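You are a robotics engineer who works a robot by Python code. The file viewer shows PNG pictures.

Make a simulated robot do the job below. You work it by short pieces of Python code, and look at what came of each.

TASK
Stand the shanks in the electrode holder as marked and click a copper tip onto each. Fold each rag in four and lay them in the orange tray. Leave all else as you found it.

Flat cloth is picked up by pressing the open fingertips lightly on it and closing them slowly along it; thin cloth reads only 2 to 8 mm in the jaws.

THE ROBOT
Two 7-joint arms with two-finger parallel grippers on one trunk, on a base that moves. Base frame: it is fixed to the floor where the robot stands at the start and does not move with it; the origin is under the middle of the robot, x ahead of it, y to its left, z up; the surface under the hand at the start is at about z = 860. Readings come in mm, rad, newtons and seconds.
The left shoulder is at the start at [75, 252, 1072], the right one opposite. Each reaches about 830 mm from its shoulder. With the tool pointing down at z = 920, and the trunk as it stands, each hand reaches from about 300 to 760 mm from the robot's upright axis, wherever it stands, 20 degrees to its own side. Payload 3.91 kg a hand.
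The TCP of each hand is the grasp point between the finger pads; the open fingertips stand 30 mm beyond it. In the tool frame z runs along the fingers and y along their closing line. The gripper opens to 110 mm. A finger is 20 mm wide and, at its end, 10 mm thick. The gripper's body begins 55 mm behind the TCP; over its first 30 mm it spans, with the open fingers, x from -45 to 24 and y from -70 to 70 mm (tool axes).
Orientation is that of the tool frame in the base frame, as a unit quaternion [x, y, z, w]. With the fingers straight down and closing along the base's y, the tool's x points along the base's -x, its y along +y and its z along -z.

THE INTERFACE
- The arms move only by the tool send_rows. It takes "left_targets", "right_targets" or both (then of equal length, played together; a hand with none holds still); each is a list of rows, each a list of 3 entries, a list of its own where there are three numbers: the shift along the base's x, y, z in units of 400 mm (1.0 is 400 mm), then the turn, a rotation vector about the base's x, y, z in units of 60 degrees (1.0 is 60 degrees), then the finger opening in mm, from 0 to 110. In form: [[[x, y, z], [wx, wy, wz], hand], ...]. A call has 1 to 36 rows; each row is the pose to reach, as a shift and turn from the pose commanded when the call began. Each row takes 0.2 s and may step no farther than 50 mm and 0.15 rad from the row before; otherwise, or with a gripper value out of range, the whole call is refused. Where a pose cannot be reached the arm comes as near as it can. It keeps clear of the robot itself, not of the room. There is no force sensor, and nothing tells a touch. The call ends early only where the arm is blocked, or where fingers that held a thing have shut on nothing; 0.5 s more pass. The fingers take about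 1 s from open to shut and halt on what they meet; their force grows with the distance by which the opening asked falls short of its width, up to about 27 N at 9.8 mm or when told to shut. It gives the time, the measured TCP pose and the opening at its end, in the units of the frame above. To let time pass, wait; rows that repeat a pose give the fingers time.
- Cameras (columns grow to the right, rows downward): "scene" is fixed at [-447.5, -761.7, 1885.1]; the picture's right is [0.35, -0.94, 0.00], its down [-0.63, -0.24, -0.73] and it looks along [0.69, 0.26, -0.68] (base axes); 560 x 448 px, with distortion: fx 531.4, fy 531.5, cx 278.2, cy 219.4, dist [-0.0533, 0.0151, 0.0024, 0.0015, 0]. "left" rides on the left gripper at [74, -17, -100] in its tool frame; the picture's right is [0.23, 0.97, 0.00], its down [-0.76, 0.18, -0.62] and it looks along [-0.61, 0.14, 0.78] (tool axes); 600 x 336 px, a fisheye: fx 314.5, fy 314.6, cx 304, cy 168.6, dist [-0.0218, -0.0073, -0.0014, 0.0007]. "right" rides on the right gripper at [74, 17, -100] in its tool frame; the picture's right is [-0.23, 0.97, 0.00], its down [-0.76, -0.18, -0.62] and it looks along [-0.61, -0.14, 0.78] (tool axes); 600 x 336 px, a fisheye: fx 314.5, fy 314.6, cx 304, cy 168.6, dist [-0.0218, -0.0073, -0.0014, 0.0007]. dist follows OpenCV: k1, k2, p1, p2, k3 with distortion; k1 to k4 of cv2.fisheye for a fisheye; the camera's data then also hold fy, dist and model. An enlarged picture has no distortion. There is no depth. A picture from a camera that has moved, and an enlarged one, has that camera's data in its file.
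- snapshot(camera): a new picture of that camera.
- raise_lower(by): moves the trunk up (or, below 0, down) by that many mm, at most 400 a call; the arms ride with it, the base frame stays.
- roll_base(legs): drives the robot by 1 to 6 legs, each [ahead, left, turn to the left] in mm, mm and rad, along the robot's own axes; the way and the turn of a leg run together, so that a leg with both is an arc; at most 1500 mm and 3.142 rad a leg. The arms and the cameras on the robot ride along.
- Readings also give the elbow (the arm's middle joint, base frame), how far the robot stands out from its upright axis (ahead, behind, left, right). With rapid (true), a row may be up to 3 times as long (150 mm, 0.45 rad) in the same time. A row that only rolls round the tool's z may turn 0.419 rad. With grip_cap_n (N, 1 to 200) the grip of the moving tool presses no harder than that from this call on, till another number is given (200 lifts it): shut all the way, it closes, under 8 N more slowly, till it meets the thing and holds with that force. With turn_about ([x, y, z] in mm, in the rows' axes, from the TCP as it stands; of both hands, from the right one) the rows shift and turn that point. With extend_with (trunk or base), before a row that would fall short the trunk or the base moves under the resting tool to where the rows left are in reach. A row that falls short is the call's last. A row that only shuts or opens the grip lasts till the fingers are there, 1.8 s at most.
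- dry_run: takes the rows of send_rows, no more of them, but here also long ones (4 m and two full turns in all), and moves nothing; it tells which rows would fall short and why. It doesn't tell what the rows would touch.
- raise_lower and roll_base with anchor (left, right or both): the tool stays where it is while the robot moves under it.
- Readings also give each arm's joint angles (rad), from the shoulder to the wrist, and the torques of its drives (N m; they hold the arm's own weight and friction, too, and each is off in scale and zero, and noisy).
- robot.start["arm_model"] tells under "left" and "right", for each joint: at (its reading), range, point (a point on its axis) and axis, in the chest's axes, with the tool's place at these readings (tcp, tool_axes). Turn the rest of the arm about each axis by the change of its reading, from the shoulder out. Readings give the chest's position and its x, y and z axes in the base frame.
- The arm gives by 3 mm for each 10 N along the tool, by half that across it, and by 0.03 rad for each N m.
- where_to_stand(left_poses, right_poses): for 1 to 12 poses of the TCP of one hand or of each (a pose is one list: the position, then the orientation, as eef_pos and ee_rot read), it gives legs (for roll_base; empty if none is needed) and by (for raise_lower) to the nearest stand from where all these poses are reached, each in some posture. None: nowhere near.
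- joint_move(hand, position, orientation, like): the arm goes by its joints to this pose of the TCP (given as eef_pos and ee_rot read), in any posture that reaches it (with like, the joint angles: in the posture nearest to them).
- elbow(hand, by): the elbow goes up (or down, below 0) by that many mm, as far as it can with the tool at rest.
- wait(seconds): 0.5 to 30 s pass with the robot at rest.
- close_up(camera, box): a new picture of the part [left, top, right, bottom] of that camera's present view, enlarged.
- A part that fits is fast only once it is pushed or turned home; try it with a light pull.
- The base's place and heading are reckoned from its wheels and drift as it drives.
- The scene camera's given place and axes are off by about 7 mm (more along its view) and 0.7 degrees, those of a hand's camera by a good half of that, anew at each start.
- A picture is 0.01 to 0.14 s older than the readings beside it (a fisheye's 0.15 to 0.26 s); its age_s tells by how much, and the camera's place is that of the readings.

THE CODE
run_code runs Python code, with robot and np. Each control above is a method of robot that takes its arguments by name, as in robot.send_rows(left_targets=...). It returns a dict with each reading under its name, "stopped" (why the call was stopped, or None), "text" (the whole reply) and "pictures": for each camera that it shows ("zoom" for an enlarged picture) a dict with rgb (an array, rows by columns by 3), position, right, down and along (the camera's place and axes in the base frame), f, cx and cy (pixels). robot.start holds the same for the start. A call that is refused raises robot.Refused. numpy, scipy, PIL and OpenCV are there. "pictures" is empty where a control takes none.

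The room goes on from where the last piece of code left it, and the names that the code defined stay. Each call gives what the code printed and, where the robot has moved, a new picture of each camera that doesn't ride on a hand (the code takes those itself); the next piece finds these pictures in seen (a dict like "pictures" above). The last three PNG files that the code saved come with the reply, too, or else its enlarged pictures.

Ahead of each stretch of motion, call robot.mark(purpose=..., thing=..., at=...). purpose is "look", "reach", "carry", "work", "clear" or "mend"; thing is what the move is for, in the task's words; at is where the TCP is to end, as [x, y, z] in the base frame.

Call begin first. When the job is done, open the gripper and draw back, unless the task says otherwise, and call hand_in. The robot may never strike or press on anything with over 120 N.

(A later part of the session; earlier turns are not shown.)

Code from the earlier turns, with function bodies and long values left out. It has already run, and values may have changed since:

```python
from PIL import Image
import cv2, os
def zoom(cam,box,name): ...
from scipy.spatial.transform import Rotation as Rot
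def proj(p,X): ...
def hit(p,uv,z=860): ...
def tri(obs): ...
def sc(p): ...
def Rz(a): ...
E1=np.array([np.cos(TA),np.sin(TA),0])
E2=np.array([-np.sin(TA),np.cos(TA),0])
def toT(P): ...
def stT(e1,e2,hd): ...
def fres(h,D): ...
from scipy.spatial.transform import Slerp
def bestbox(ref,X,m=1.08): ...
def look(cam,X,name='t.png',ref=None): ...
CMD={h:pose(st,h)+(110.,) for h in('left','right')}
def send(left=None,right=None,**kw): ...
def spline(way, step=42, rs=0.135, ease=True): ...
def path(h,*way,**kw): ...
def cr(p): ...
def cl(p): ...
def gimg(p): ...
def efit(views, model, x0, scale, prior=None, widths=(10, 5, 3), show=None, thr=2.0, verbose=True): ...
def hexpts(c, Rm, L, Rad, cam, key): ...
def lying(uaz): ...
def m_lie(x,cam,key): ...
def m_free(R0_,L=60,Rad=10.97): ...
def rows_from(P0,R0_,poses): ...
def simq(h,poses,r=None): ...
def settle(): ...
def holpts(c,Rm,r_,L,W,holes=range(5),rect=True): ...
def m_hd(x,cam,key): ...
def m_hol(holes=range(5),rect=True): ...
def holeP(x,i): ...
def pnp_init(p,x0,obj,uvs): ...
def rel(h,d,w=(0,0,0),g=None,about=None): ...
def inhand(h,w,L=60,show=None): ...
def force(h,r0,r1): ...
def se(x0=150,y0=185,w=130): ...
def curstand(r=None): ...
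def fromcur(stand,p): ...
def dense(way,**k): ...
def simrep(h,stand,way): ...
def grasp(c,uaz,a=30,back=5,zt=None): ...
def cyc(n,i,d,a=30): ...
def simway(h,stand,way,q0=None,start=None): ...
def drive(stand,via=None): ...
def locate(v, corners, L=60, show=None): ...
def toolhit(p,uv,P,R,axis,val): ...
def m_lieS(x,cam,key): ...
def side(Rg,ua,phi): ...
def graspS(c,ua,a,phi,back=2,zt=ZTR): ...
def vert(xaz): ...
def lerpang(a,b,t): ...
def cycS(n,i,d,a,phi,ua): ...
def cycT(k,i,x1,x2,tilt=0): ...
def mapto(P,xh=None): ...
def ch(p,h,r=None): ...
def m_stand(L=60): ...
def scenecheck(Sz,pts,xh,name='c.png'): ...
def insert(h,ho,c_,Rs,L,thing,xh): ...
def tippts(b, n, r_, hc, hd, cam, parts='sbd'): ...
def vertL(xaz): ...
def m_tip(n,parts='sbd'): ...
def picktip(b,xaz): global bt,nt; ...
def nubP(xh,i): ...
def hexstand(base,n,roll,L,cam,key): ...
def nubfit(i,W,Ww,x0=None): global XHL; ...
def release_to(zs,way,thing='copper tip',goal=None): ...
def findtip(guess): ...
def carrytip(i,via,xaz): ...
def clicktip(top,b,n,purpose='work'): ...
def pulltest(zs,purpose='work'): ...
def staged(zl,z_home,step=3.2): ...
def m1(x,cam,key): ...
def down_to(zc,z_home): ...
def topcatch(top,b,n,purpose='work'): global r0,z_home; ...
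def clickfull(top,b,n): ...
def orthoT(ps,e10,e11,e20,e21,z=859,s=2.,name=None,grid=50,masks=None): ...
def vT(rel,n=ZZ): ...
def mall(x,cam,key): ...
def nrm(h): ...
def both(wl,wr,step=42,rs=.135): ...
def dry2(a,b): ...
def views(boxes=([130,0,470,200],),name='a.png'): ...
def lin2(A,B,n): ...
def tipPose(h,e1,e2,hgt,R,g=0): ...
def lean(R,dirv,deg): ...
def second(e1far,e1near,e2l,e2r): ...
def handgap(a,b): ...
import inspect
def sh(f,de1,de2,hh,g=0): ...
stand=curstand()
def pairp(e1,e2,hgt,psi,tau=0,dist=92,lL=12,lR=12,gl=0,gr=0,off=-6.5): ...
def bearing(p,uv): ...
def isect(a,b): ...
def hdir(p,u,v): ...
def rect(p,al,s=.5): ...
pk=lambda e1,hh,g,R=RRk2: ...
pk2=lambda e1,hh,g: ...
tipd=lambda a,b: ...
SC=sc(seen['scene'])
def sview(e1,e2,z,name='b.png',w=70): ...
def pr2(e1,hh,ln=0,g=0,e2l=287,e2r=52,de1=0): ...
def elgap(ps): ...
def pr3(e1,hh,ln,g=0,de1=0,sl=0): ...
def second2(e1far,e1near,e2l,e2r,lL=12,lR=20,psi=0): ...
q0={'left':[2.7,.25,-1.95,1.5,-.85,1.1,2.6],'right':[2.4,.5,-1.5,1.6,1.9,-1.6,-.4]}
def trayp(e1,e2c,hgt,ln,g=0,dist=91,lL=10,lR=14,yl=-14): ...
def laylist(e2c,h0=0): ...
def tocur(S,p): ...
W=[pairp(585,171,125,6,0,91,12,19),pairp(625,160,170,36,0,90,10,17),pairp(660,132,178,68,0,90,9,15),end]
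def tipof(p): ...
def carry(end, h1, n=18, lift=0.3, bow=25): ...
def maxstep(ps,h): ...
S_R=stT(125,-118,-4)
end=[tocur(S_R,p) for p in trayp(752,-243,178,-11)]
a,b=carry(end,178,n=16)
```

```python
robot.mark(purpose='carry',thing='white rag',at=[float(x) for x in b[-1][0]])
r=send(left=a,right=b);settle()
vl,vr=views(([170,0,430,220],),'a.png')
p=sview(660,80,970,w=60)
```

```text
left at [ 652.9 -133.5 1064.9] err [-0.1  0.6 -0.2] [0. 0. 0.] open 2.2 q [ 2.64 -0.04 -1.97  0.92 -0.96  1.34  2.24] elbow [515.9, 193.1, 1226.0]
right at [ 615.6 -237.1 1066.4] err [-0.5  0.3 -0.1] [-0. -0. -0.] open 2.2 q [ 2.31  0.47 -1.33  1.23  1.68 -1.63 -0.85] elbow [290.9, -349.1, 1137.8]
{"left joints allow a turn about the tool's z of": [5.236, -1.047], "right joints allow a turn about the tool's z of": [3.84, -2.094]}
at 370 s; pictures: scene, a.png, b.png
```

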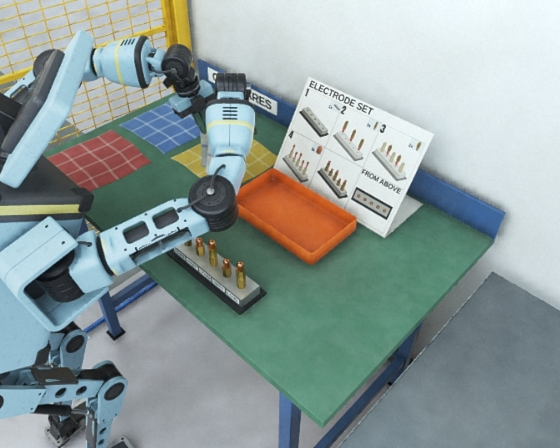

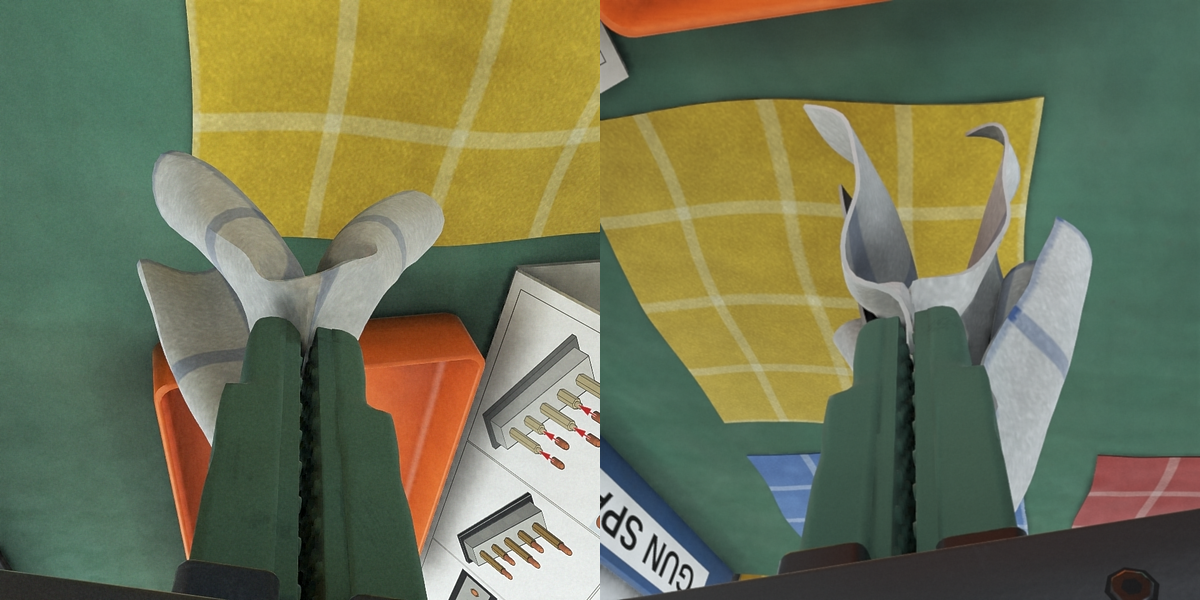

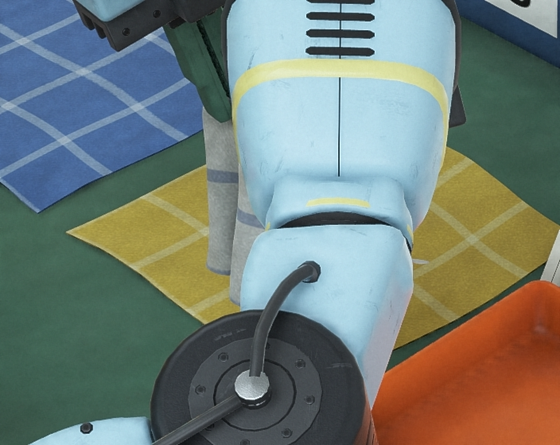

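```python
for nm,p_,uv in [('L near lobe',vl,(165,158)),('L far lobe',vl,(425,198)),('L near T',vl,(140,262)),('R far B',vr,(206,106)),('R near B',vr,(368,134)),('R near B2',vr,(408,135)),('R near T',vr,(460,220)),('R near T2',vr,(490,255)),('R far T',vr,(242,187))]:
    print(nm,[toT(hit(p_,uv,z)).round().tolist() for z in (925,940)])
X,e=tri([(vl,(140,262)),(vr,(460,220))]);print(toT(X),e)
vl,vr=views(([200,30,330,170],[290,40,430,190]),'a.png')
```

```text
L near lobe [[633.0, 121.0, 925.0], [633.0, 128.0, 940.0]]
L far lobe [[729.0, 102.0, 925.0], [723.0, 109.0, 940.0]]
L near T [[617.0, 83.0, 925.0], [619.0, 92.0, 940.0]]
R far B [[718.0, 12.0, 925.0], [712.0, 6.0, 940.0]]
R near B [[661.0, 28.0, 925.0], [659.0, 20.0, 940.0]]
R near B2 [[647.0, 30.0, 925.0], [646.0, 22.0, 940.0]]
R near T [[629.0, 65.0, 925.0], [629.0, 55.0, 940.0]]
R near T2 [[616.0, 83.0, 925.0], [617.0, 71.0, 940.0]]
R far T [[713.0, 44.0, 925.0], [707.0, 35.0, 940.0]]
[622.08  74.79 911.78] [np.float64(6.078909123480288), np.float64(6.078909123480324)]
at 370 s; pictures: a.png
```

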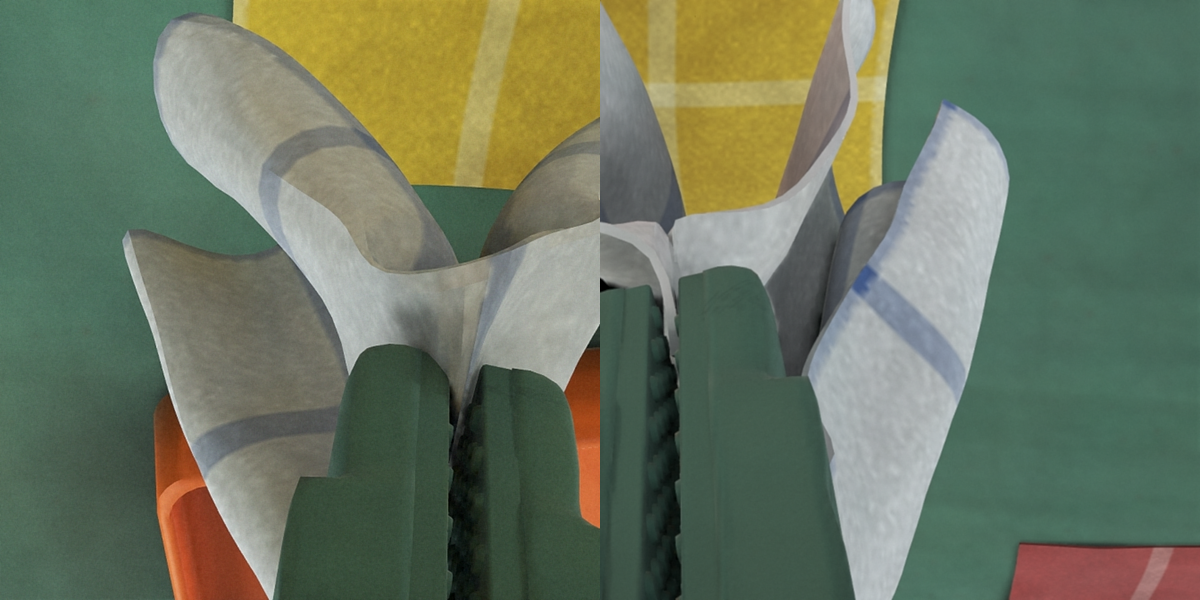

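```python
def laylist(e2c,h0=0,yl=-8):
    return [trayp(e,e2c,h,ln,yl=yl) for e,h,ln in [(535,165,0),(540,130,2),(580,116,3),(625,106,4),(668,88+h0*.3,5),(704,62+h0*.7,7),(729,37+h0,9),(742,19+h0,11)]]
W=laylist(-243)
for sd in [(140,-118,-4),(155,-118,-4),(165,-110,-5)]:
    S=stT(*sd);print(sd)
    for i,h in enumerate(('left','right')): print(simway(h,S,[w[i] for w in W],start=fromcur(S,CMD[h]))[[0,1,4,7]])
print(elgap([w[0] for w in W]),elgap([w[1] for w in W]))
```

```text
(140, -118, -4)
[[   2.89    0.15   -1.89    1.76   -0.8     1.15    2.87    0.05  479.93  133.44 1297.05 1238.32   29.26    0.08]
 [   2.83    0.14   -1.93    1.77   -0.83    1.1     2.87    0.    494.07  129.54 1280.53 1280.53   39.5     0.13]
 [   2.58    0.06   -1.99    1.28   -0.84    1.26    2.52    0.02  536.63   99.8  1208.51 1208.51  134.69    0.39]
 [   2.3    -0.14   -2.02    0.65   -0.82    1.46    2.2     0.3   550.33   33.73 1116.8  1116.8   123.48    0.26]]
[[   2.3     0.82   -1.23    2.07    2.     -1.69   -0.29    0.01  423.44 -615.26 1125.05 1125.    143.02    0.32]
 [   2.23    0.83   -1.27    2.08    1.95   -1.65   -0.31    0.    424.82 -617.21 1107.31 1107.31  150.9     0.36]
 [   2.16    0.61   -1.36    1.55    1.82   -1.67   -0.65    0.01  474.06 -561.85 1088.39 1088.39  229.09    0.33]
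 [   2.08    0.38   -1.42    1.03    1.78   -1.69   -0.94    0.06  510.49 -492.04 1062.81 1062.81  198.17    0.32]]
(155, -118, -4)
[[   2.91    0.15   -1.88    1.8    -0.79    1.14    2.91    0.04  490.21  134.23 1302.1  1237.88   17.45    0.06]
 [   2.85    0.14   -1.92    1.82   -0.82    1.08    2.9     0.    504.67  129.92 1285.92 1285.92   27.82    0.1 ]
 [   2.6     0.08   -1.99    1.35   -0.84    1.23    2.57    0.02  549.04  105.36 1215.14 1215.14  126.84    0.36]
 [   2.34   -0.08   -2.02    0.81   -0.82    1.4     2.27    0.14  568.06   51.   1128.85 1128.85  129.68    0.32]]
[[   2.3     0.84   -1.22    2.12    2.02   -1.68   -0.25    0.01  433.38 -619.7  1126.   1125.57  134.21    0.33]
 [   2.24    0.85   -1.26    2.14    1.96   -1.64   -0.28    0.    434.64 -621.84 1108.08 1108.08  142.      0.37]
 [   2.16    0.64   -1.35    1.63    1.83   -1.66   -0.61    0.01  483.1  -570.41 1087.66 1087.66  233.42    0.34]
 [   2.07    0.43   -1.42    1.14    1.79   -1.68   -0.89    0.04  519.2  -507.45 1060.87 1060.87  205.38    0.33]]
(165, -110, -5)
[[   2.92    0.15   -1.86    1.82   -0.8     1.13    2.95    0.22  503.09  135.68 1303.64 1238.42   10.36    0.05]
 [   2.86    0.14   -1.91    1.84   -0.83    1.07    2.95    0.    517.44  131.11 1287.7  1287.7    20.84    0.05]
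 [   2.61    0.09   -1.99    1.4    -0.85    1.21    2.61    0.02  561.88  111.08 1218.05 1218.05  122.94    0.36]
 [   2.35   -0.05   -2.02    0.89   -0.83    1.37    2.32    0.09  582.61   63.55 1135.13 1135.13  134.24    0.35]]
[[   2.3     0.85   -1.21    2.14    2.03   -1.68   -0.26    0.01  431.69 -618.99 1125.88 1125.32  132.12    0.33]
 [   2.24    0.86   -1.26    2.16    1.97   -1.64   -0.28    0.    432.96 -621.1  1107.99 1107.99  139.75    0.36]
 [   2.15    0.65   -1.35    1.65    1.84   -1.67   -0.6     0.01  483.32 -570.51 1087.32 1087.32  234.69    0.34]
 [   2.07    0.44   -1.42    1.17    1.79   -1.68   -0.88    0.03  520.54 -509.59 1060.23 1060.23  207.23    0.33]]
[100, 87, 121, 164, 199, 233, 259, 273] [106, 92, 123, 165, 203, 235, 260, 276]
at 370 s; pictures: none, as the robot has not moved
```

```python
S_R=stT(138,-115,-4)
robot.mark(purpose='carry',thing='white rag',at=[float(x) for x in fromcur(S_R,CMD['right'])[0]])
r=drive(S_R);settle();stand=curstand()
vl,vr=views(([60,0,540,300],),'a.png')
p=sview(700,-220,930,w=80)
im=np.hstack([orthoT([v],560,860,-380,20,z=857+45,s=1.5) for v in (vl,vr,p)]);Image.fromarray(im).save('c.png')
print([toT(tipof(CMD[h])).round() for h in CMD],r['left_opening'],r['right_opening'])
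```

```text
legs [[ 120.88 -282.22   -0.05]] stopped None now [  85.3 -155.9  -26.2] wanted [  83.9 -158.8  -26.4] {} [680.0, 310.0, 310.0, 450.0] [139.2, -182.7, 1084.0]
[array([ 767., -190., 1036.]), array([ 768., -287., 1038.])] 2.2 2.2
at 377 s; pictures: scene, a.png, b.png, c.png
```

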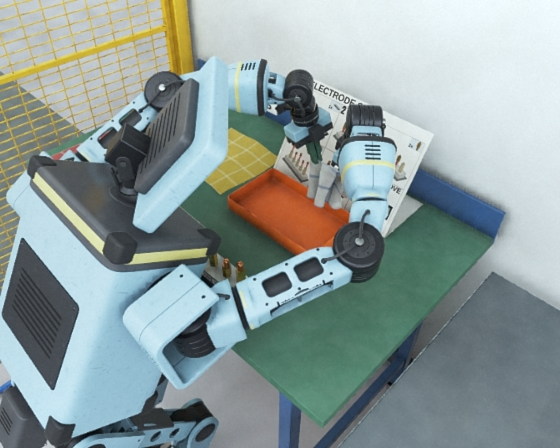

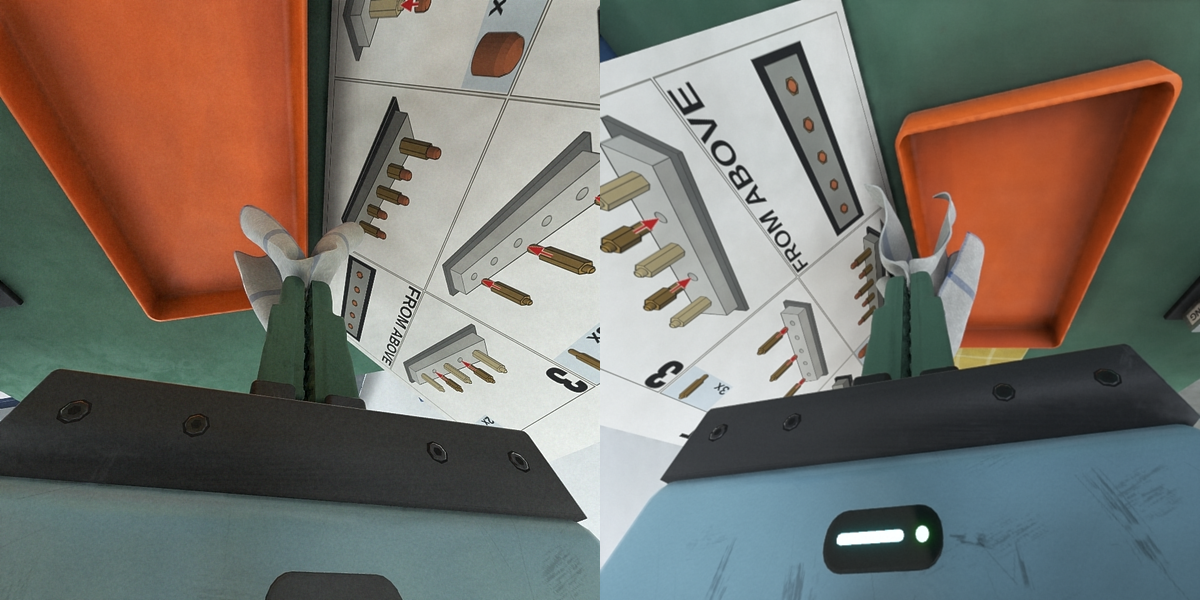

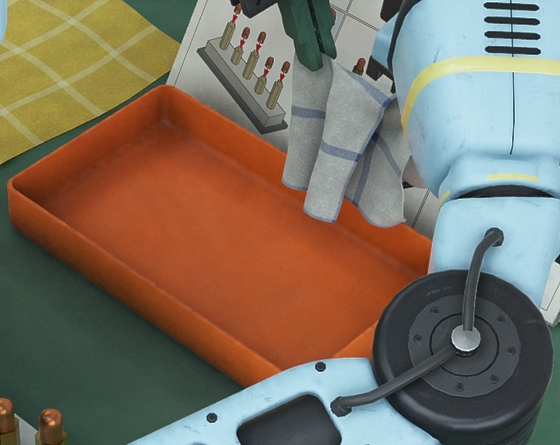

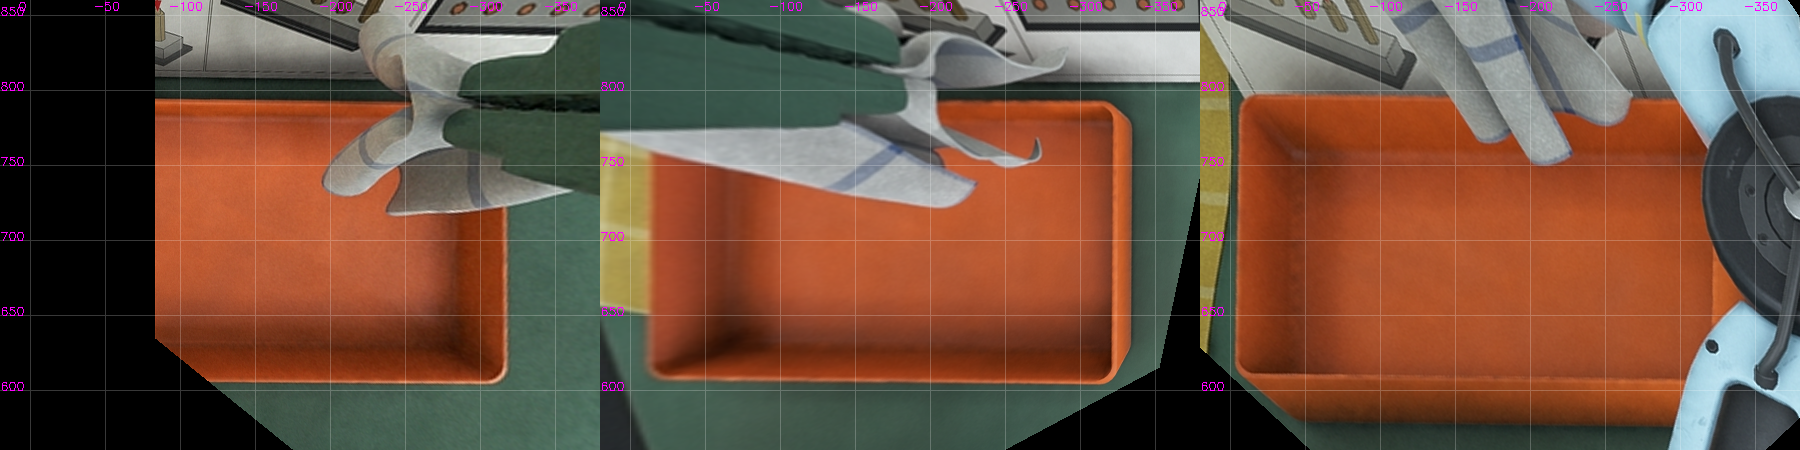

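```python
e2c=-236
W=[trayp(e,e2c,h,ln) for e,h,ln in [(660,178,-6),(570,168,-1),(538,143,2),(550,123,3),(585,114,3),(628,104,4),(668,88,5)]]
a,b=both([w[0] for w in W],[w[1] for w in W],step=25,rs=.12);print(len(a),min(handgap(a,b)),min(elgap(a)),min(elgap(b)))
t=dry2(a,b);print(t)
if t.startswith('every'):
    robot.mark(purpose='carry',thing='white rag',at=[float(x) for x in trayp(742,e2c,19,11)[1][0]])
    r=send(left=a,right=b);settle()
    vl,vr=views(([130,0,470,240],),'a.png')
    p=sview(660,-220,900,w=60)
```

```text
16 41 93 96
every row is in reach
left at [ 548.6 -429.6  975.1] err [-0.   0.3 -0.3] [ 0. -0.  0.] open 2.2 q [ 2.56  0.06 -1.96  1.28 -0.88  1.27  2.43] elbow [538.1, -104.0, 1203.9]
right at [ 506.3 -531.   977.4] err [-0.4  0.3  0.5] [-0. -0.  0.] open 2.2 q [ 2.14  0.62 -1.34  1.57  1.81 -1.68 -0.64] elbow [227.9, -695.1, 1087.0]
{"left joints allow a turn about the tool's z of": [5.585, -0.873], "right joints allow a turn about the tool's z of": [3.665, -2.269]}
at 381 s; pictures: scene, a.png, b.png
```

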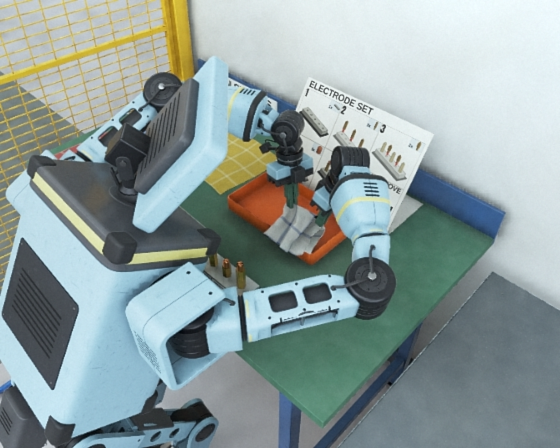

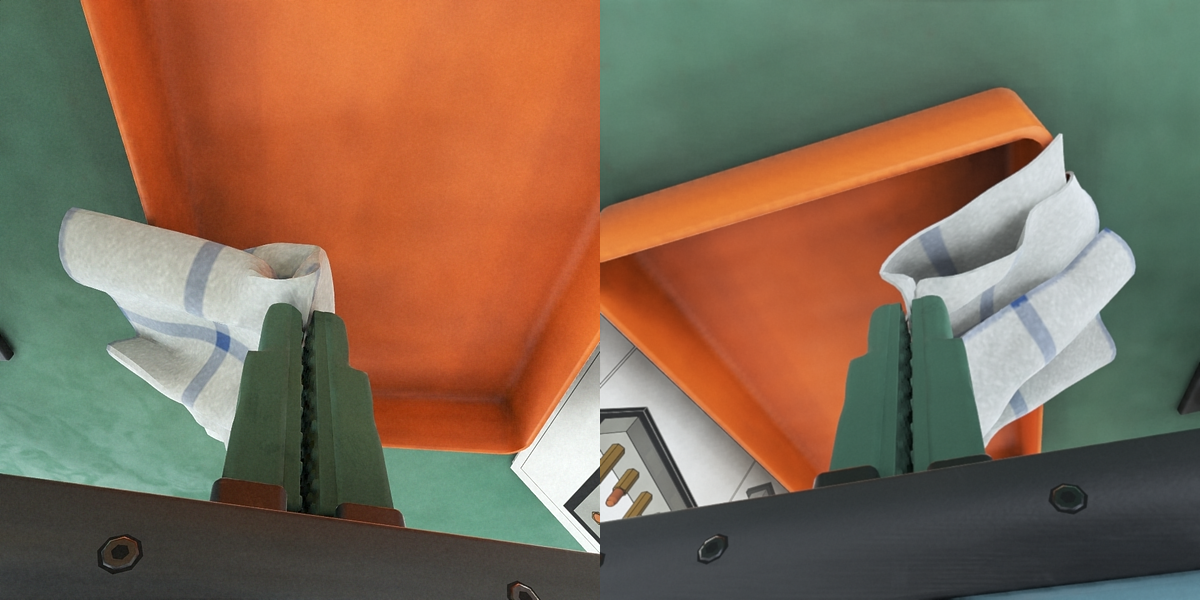

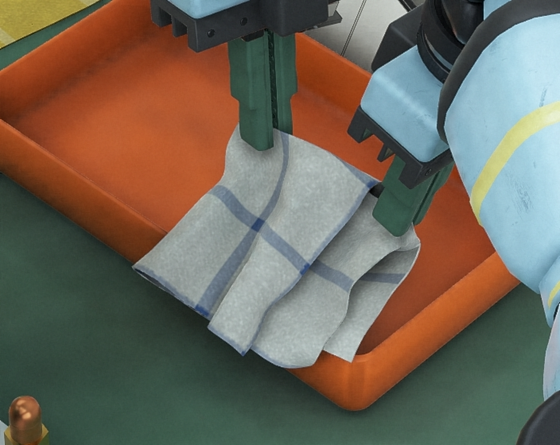

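```python
W=[trayp(e,e2c,h,ln) for e,h,ln in [(702,62,7),(728,38,9),(748,19,11)]]
a,b=both([w[0] for w in W],[w[1] for w in W],step=18,rs=.12)
t=dry2(a,b);print(t)
if t.startswith('every'):
    r=send(left=a,right=b);settle()
    vl,vr=views(([100,0,500,240],),'a.png')
    p=sview(680,-220,880,w=60)
```

```text
every row is in reach
left at [ 625.2 -461.8  906.2] err [-0.2 -0.3  0.2] [-0. -0. -0.] open 2.2 q [ 2.26 -0.18 -1.98  0.55 -0.86  1.51  2.05] elbow [516.1, -181.0, 1107.2]
right at [ 582.4 -562.9  907.6] err [-1.1 -0.   0.2] [ 0.   -0.01  0.  ] open 2.2 q [ 2.07  0.37 -1.41  1.01  1.77 -1.69 -0.96] elbow [291.3, -640.9, 1063.1]
{"left joints allow a turn about the tool's z of": [5.061, -0.873], "right joints allow a turn about the tool's z of": [4.014, -1.92]}
at 384 s; pictures: scene, a.png, b.png
```

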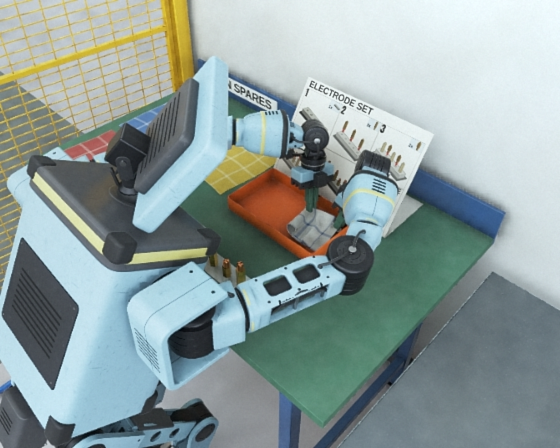

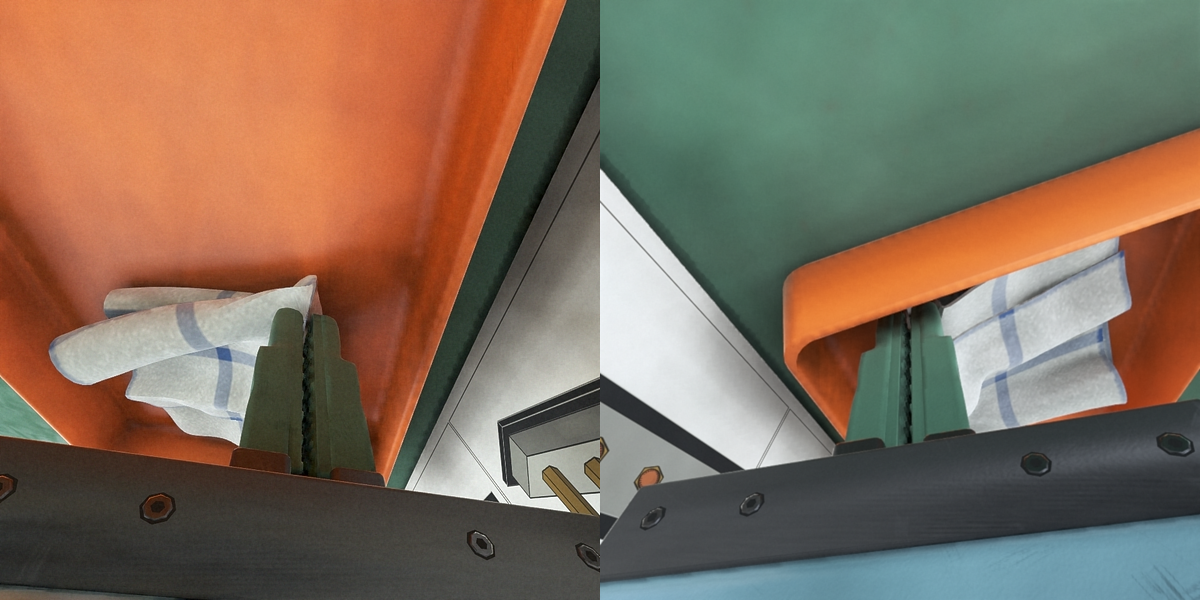

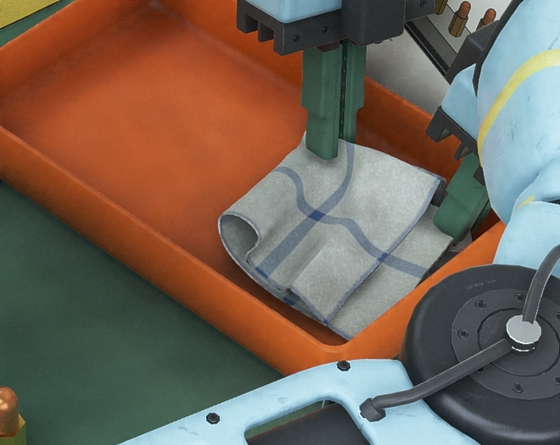

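```python
W=[trayp(e,e2c,h,ln,g) for e,h,ln,g in [(748,20,11,20),(748,20,11,20),(752,38,10,24),(748,68,6,28),(735,100,0,32)]]
robot.mark(purpose='clear',thing='white rag',at=[float(x) for x in W[-1][1][0]])
r=send(left=[w[0] for w in W],right=[w[1] for w in W]);settle()
vl,vr=views(([60,0,420,240],[230,0,590,240]),'a.png')
p=sview(690,-230,880,w=50)
im=np.hstack([orthoT([v],590,810,-340,-120,z=872,s=2.5,grid=20) for v in (vl,vr,p)]);Image.fromarray(im).save('c.png')
```

```text
left at [ 607.5 -454.7  987.7] err [-0.7 -0.3  0.1] [ 0. -0. -0.] open 32.0 q [ 2.53 -0.03 -2.    0.98 -0.88  1.33  2.26] elbow [526.9, -132.9, 1192.2]
right at [ 566.1 -555.7  989.6] err [-0.3  0.1  0.6] [ 0. -0.  0.] open 32.0 q [ 2.19  0.5  -1.37  1.3   1.75 -1.65 -0.81] elbow [259.0, -671.0, 1100.0]
{"left joints allow a turn about the tool's z of": [5.236, -0.873], "right joints allow a turn about the tool's z of": [3.84, -2.094]}
at 386 s; pictures: scene, a.png, b.png, c.png
```

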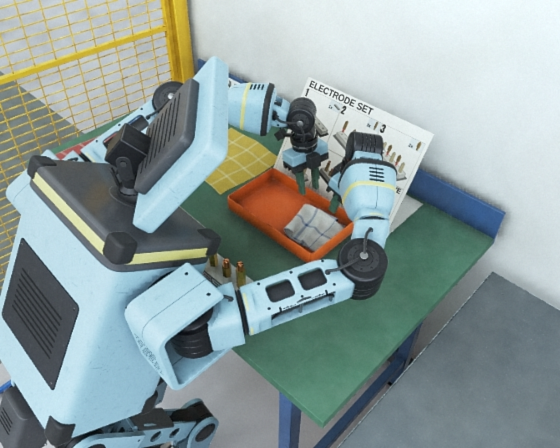

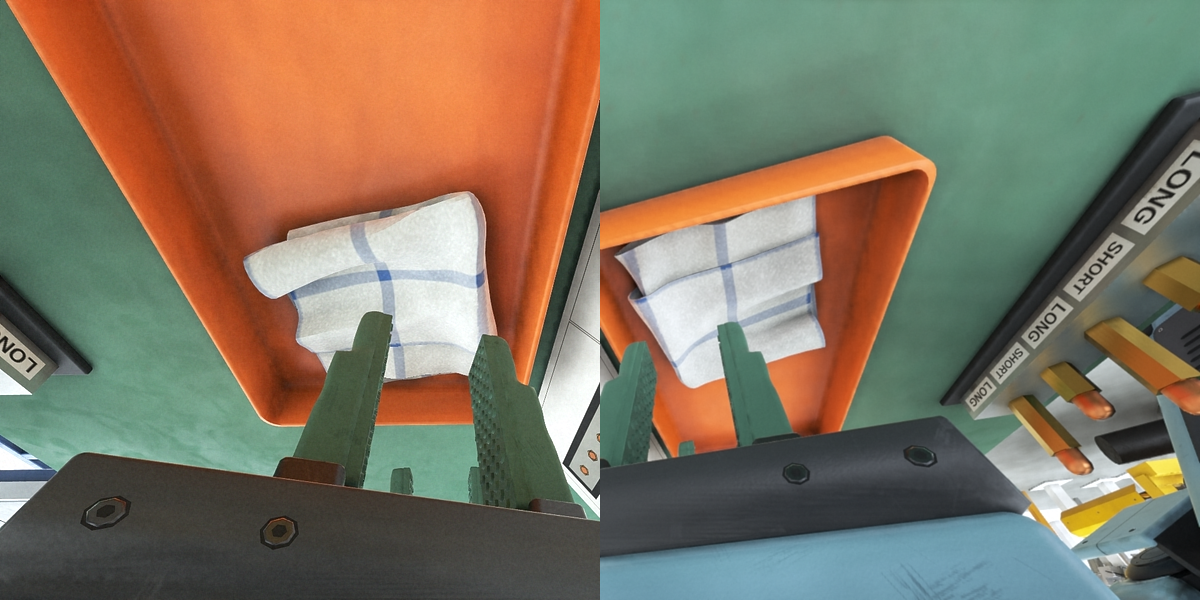

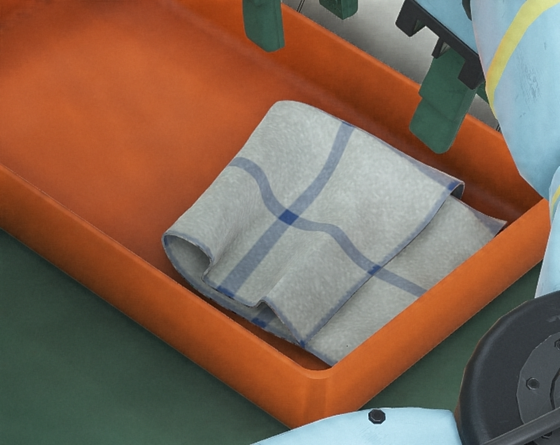

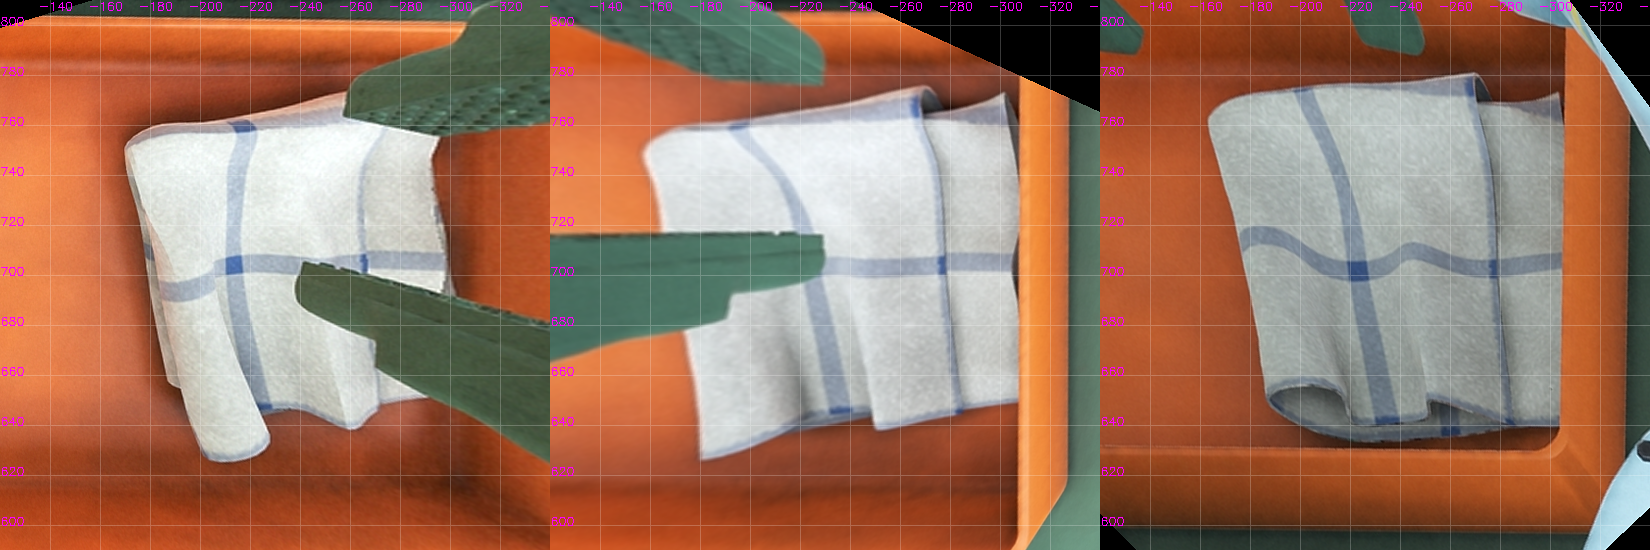

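```python
p=sc(zoom('scene',[40,260,340,448],'t.png'));os.remove('t.png')
im=p['rgb'].copy();s=curstand();Q=Rz(s[2]).as_matrix()
for z,col in((0,(255,0,0)),(250,(255,255,0))):
    for hw in (200,300):
        pts=np.array([[s[0],s[1],0]+Q@np.array([x,y,z]) for x,y in[(-hw,-hw),(hw,-hw),(hw,hw),(-hw,hw)]])
        cv2.polylines(im,[proj(p,pts).astype(np.int32)],True,col,1)
Image.fromarray(im).resize((im.shape[1]*2,im.shape[0]*2),Image.LANCZOS).save('a.png')
st0=robot.start;print(st0['stands out'],list(st0['pictures']))
Image.fromarray(np.vstack([robot.snapshot(camera=h)['pictures'][h]['rgb'] for h in('left','right')])).resize((1200,1344),Image.LANCZOS).save('b.png')
Image.fromarray(st0['pictures']['scene']['rgb']).resize((1120,896),Image.LANCZOS).save('c.png')
```

```text
[520.0, 310.0, 390.0, 620.0] ['scene', 'right', 'left']
at 386 s; pictures: a.png, b.png, c.png
```

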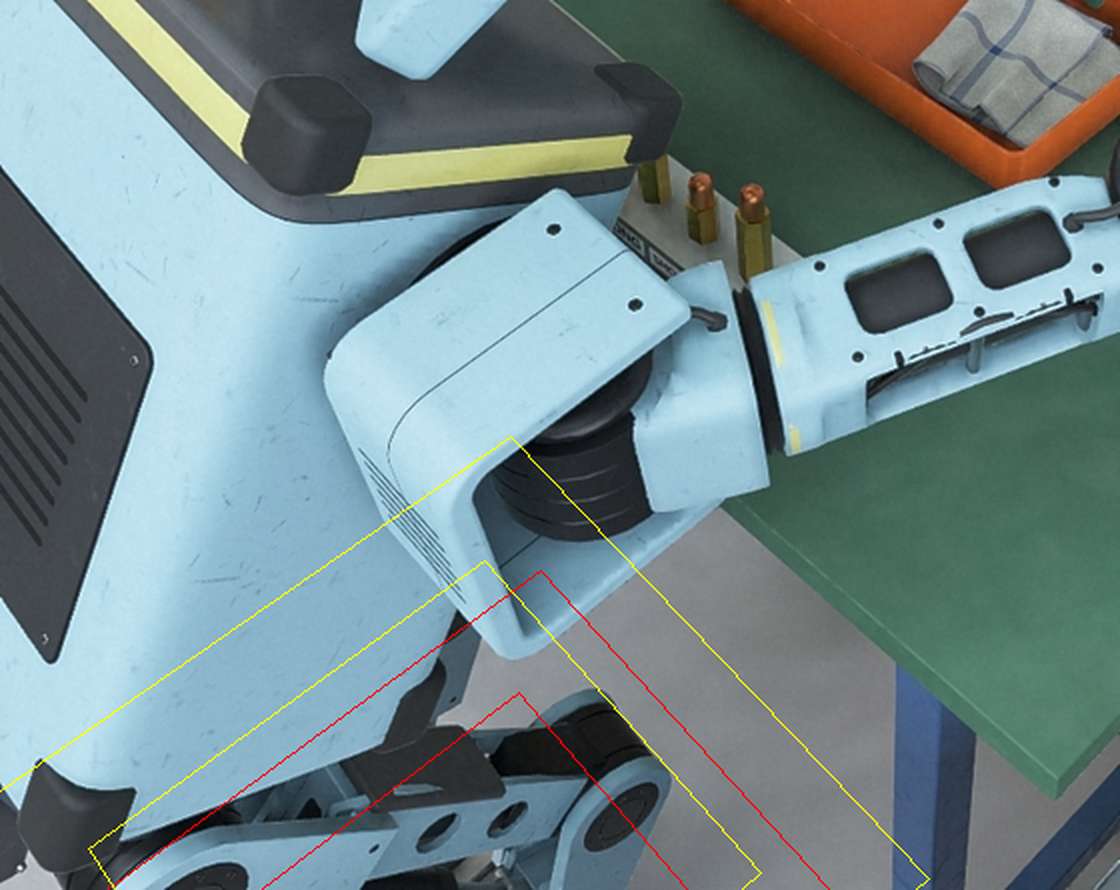

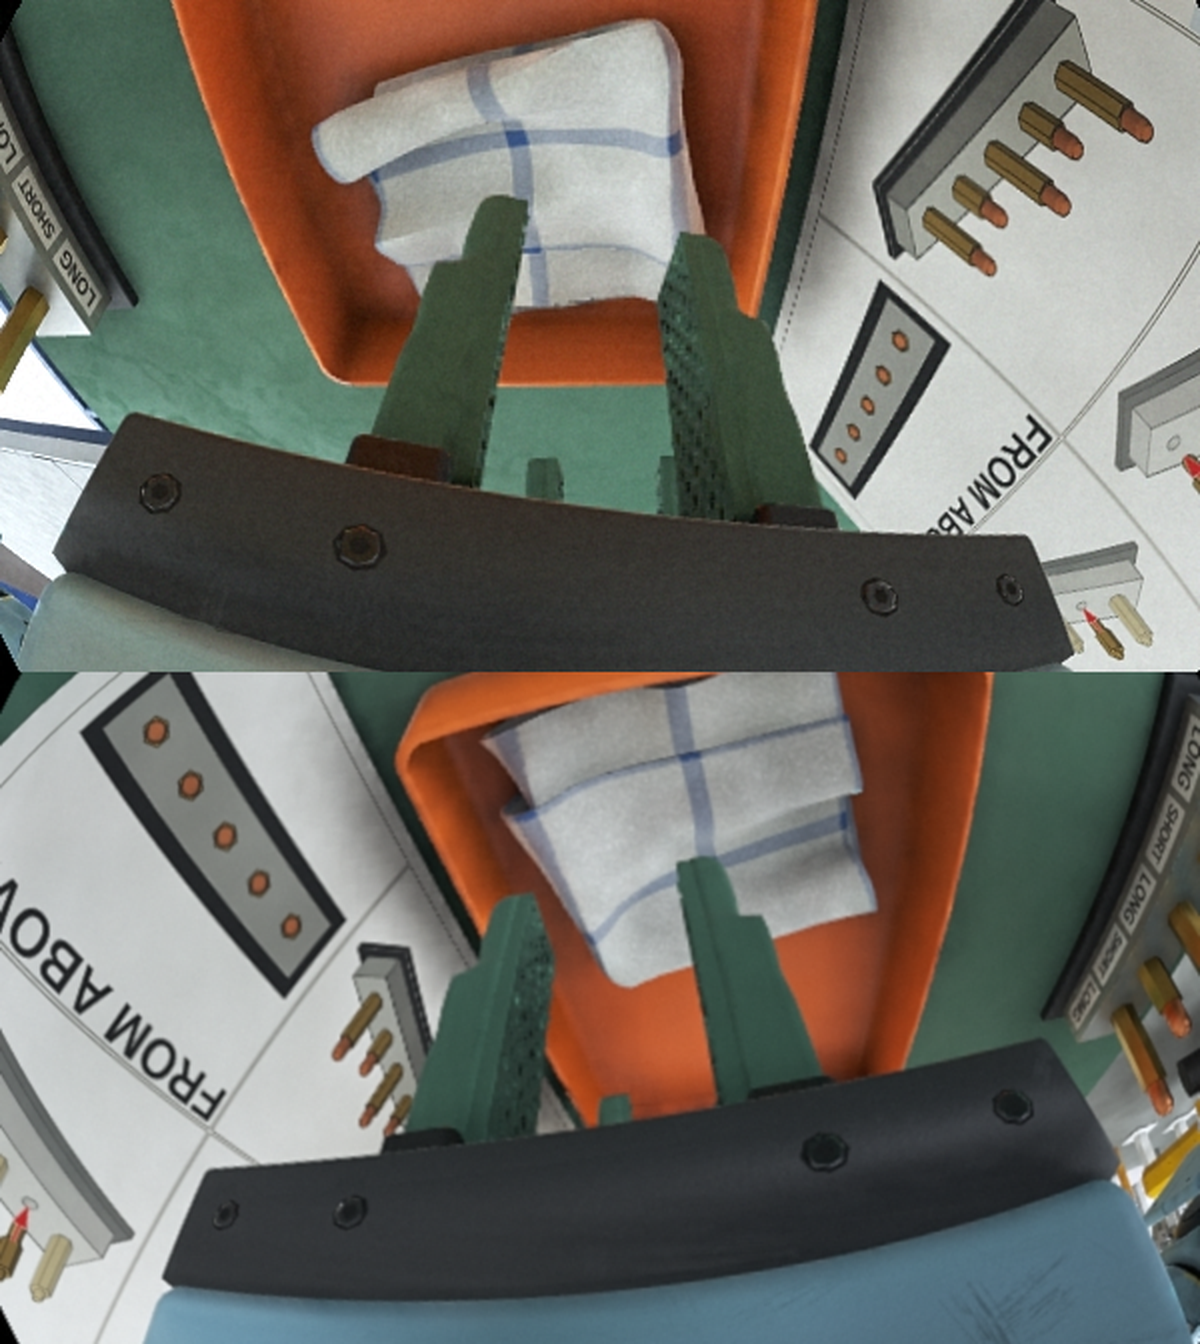

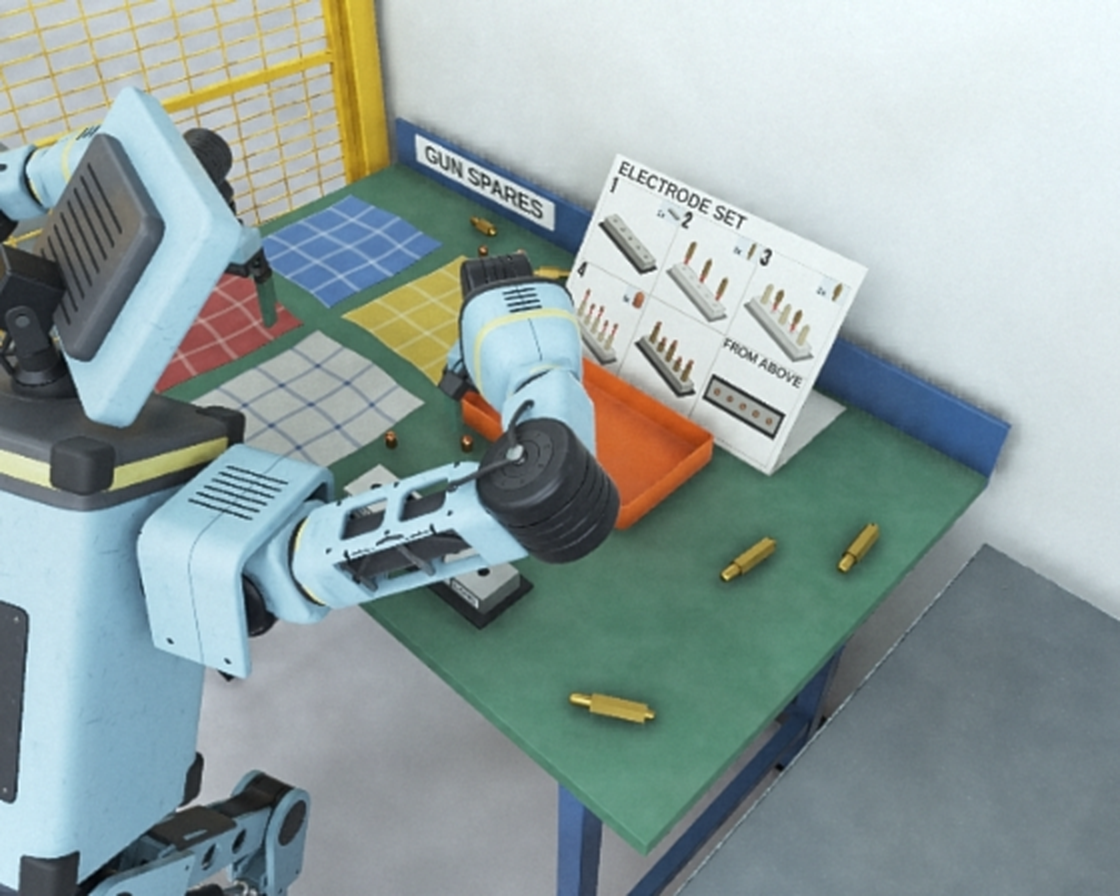

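```python
s=stT(30,172,-1.25);Q=Rz(s[2]).as_matrix()
im=cv2.resize(SC['rgb'][300:448,0:260],None,fx=4,fy=4,interpolation=cv2.INTER_CUBIC)
for z,col in((0,(255,0,0)),(200,(255,255,0))):
    for hw in (200,300):
        pts=np.array([[s[0],s[1],0]+Q@np.array([x,y,z]) for x,y in[(-hw,-hw),(hw,-hw),(hw,hw),(-hw,hw)]])
        cv2.polylines(im,[((proj(SC,pts)-[0,300]+.5)*4).astype(np.int32)],True,col,1)
Image.fromarray(im).save('a.png')
for uv in [(114,436),(106,440),(124,444),(113,332),(122,333),(106,333)]:
    print(uv,[(Q.T@(hit(SC,uv,z)-[s[0],s[1],0])).round().tolist() for z in (0,150,300)],toT(hit(SC,uv,0)).round())
```

```text
(114, 436) [[70.0, -43.0, 0.0], [54.0, -123.0, 150.0], [38.0, -203.0, 300.0]] [ 99. 128.   0.]
(106, 440) [[41.0, -35.0, 0.0], [27.0, -116.0, 150.0], [14.0, -197.0, 300.0]] [ 70. 136.   0.]
(124, 444) [[79.0, -93.0, 0.0], [62.0, -170.0, 150.0], [46.0, -246.0, 300.0]] [107.  77.   0.]
(113, 332) [[320.0, 344.0, 0.0], [284.0, 233.0, 150.0], [249.0, 122.0, 300.0]] [358. 509.   0.]
(122, 333) [[344.0, 312.0, 0.0], [307.0, 204.0, 150.0], [269.0, 95.0, 300.0]] [381. 477.   0.]
(106, 333) [[296.0, 361.0, 0.0], [262.0, 248.0, 150.0], [229.0, 136.0, 300.0]] [334. 526.   0.]
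at 386 s; pictures: a.png
```

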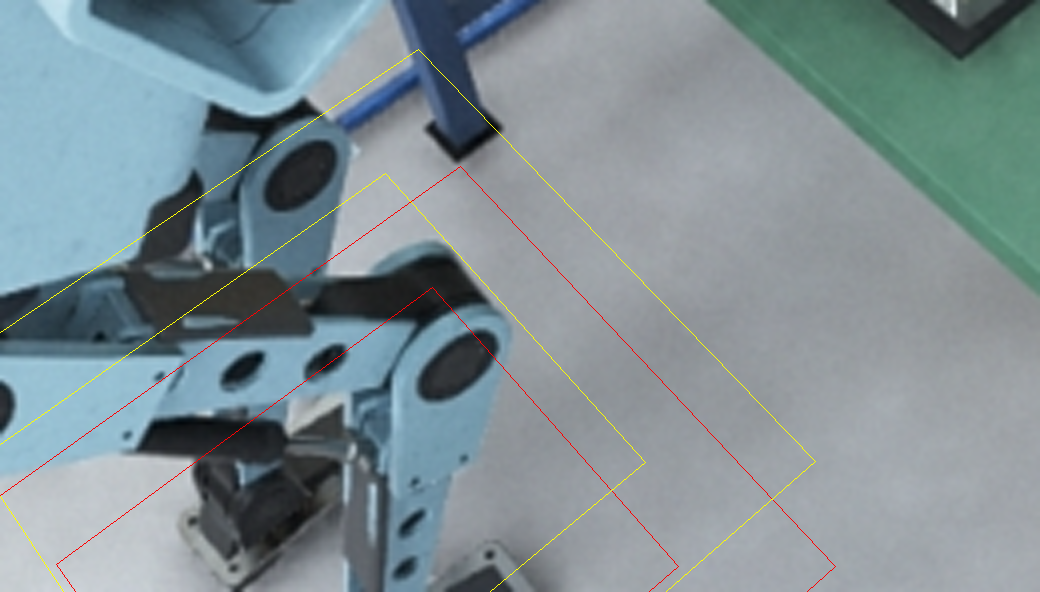

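```python
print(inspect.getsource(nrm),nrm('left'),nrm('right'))
def firstp(pl,pr,hh,ln=0,g=0,yaw=0,xl=450,tilt=0):
    # pl,pr: (e1,e2) of the two fingertips' middles
    u=np.cos(np.radians(yaw))*E1+np.sin(np.radians(yaw))*E2
    return [tipPose('left',pl[0],pl[1],hh,lean(vT(xl+yaw,nrm('left')),u,ln+tilt),g),tipPose('right',pr[0],pr[1],hh,lean(vT(270+yaw,nrm('right')),u,ln+tilt),g)]
S_Y=stT(140,168,0)
prof=[(766,0,0),(740,70,0),(660,128,0),(597,128,0),(597,108,0),(631,84,8),(671,46,18),(707,13,26)]
W=[firstp((e,270),(e,65),h,ln) for e,h,ln in prof]
for i,h in enumerate(('left','right')): print(simway(h,S_Y,[w[i] for w in W],start=fromcur(S_Y,CMD[h])))
```

```text
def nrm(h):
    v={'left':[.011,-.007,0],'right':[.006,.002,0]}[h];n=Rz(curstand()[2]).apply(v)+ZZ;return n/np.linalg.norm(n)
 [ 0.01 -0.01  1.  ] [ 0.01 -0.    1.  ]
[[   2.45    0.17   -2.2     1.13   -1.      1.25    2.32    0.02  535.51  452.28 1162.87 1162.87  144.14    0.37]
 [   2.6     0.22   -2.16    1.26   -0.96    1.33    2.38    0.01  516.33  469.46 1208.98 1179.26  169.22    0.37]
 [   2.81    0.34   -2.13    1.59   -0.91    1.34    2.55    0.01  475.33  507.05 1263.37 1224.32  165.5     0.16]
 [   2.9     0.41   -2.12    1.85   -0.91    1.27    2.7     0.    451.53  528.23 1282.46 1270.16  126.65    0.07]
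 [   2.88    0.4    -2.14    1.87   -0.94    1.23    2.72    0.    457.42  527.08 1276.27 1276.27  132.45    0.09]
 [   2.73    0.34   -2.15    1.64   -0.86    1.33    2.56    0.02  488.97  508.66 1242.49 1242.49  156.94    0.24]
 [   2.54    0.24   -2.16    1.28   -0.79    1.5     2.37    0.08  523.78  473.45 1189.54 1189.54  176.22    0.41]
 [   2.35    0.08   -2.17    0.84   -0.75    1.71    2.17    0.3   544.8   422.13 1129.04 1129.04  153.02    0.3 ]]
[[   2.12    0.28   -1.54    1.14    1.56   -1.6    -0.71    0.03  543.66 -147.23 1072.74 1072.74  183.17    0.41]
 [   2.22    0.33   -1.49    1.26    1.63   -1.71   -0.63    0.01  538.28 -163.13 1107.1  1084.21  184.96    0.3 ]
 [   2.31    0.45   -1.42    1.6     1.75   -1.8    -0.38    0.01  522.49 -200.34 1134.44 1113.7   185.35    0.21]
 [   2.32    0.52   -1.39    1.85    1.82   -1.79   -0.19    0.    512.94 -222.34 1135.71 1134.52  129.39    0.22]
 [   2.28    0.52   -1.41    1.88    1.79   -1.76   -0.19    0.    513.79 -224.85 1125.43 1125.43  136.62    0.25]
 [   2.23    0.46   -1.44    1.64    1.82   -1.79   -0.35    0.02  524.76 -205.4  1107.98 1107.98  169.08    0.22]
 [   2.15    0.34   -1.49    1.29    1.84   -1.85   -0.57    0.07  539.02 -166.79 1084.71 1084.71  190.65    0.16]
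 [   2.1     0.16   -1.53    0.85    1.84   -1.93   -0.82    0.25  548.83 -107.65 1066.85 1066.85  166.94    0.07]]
at 386 s; pictures: none, as the robot has not moved
```

```python
RRv=vT(270,nrm('right'));RLv=vT(448,nrm('left'))
wl=[tipPose('left',740,-90,125,lean(vT(442,nrm('left')),E2,4),40),tipPose('left',748,-20,125,vT(444,nrm('left')),44)]
wr=[tipPose('right',695,-272,70,lean(RRv,-E2,5),24),tipPose('right',667,-268,24,RRv,20)]
a,b=both(wl,wr,step=30);print(handgap(a,b))
robot.mark(purpose='mend',thing='white rag',at=[float(x) for x in tipPose('right',667,-290,10,RRv)[0]])
r0=send(left=a,right=b)
r=send(right=[tipPose('right',667,-268,14,RRv,20),tipPose('right',667,-268,10,RRv,20)]);F=force('right',r0,r)[0];print(F)
vr=ch(zoom('right',[170,0,430,200],'a.png'),'right');p=sview(690,-230,880,w=50)
```

```text
[48, 68, 87, 108, 133, 157, 168]
left at [ 684.8 -303.5 1013.1] err [ 0.4 -0.2  0.1] [-0.  0.  0.] open 43.2 q [ 2.66  0.29 -2.11  1.23 -0.96  1.45  2.28] elbow [555.1, -26.9, 1226.9]
right at [ 514.5 -501.2  914.4] err [-0.7  0.3  0.5] [0. 0. 0.] open 19.1 q [ 2.14  0.51 -1.52  1.64  1.6  -1.64 -0.5 ] elbow [259.0, -671.9, 1083.0]
{"left joints allow a turn about the tool's z of": [5.411, -0.873], "right joints allow a turn about the tool's z of": [3.491, -2.443]}
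right at [ 514.8 -501.8  899.8] err [-0.4 -0.3 -0.1] [0. 0. 0.] open 19.1 q [ 2.12  0.51 -1.52  1.64  1.58 -1.62 -0.5 ] elbow [259.1, -672.0, 1076.2]
{"right joints allow a turn about the tool's z of": [3.491, -2.443]}
[ 0.12 -0.51  0.13]
at 390 s; pictures: scene, a.png, b.png
```

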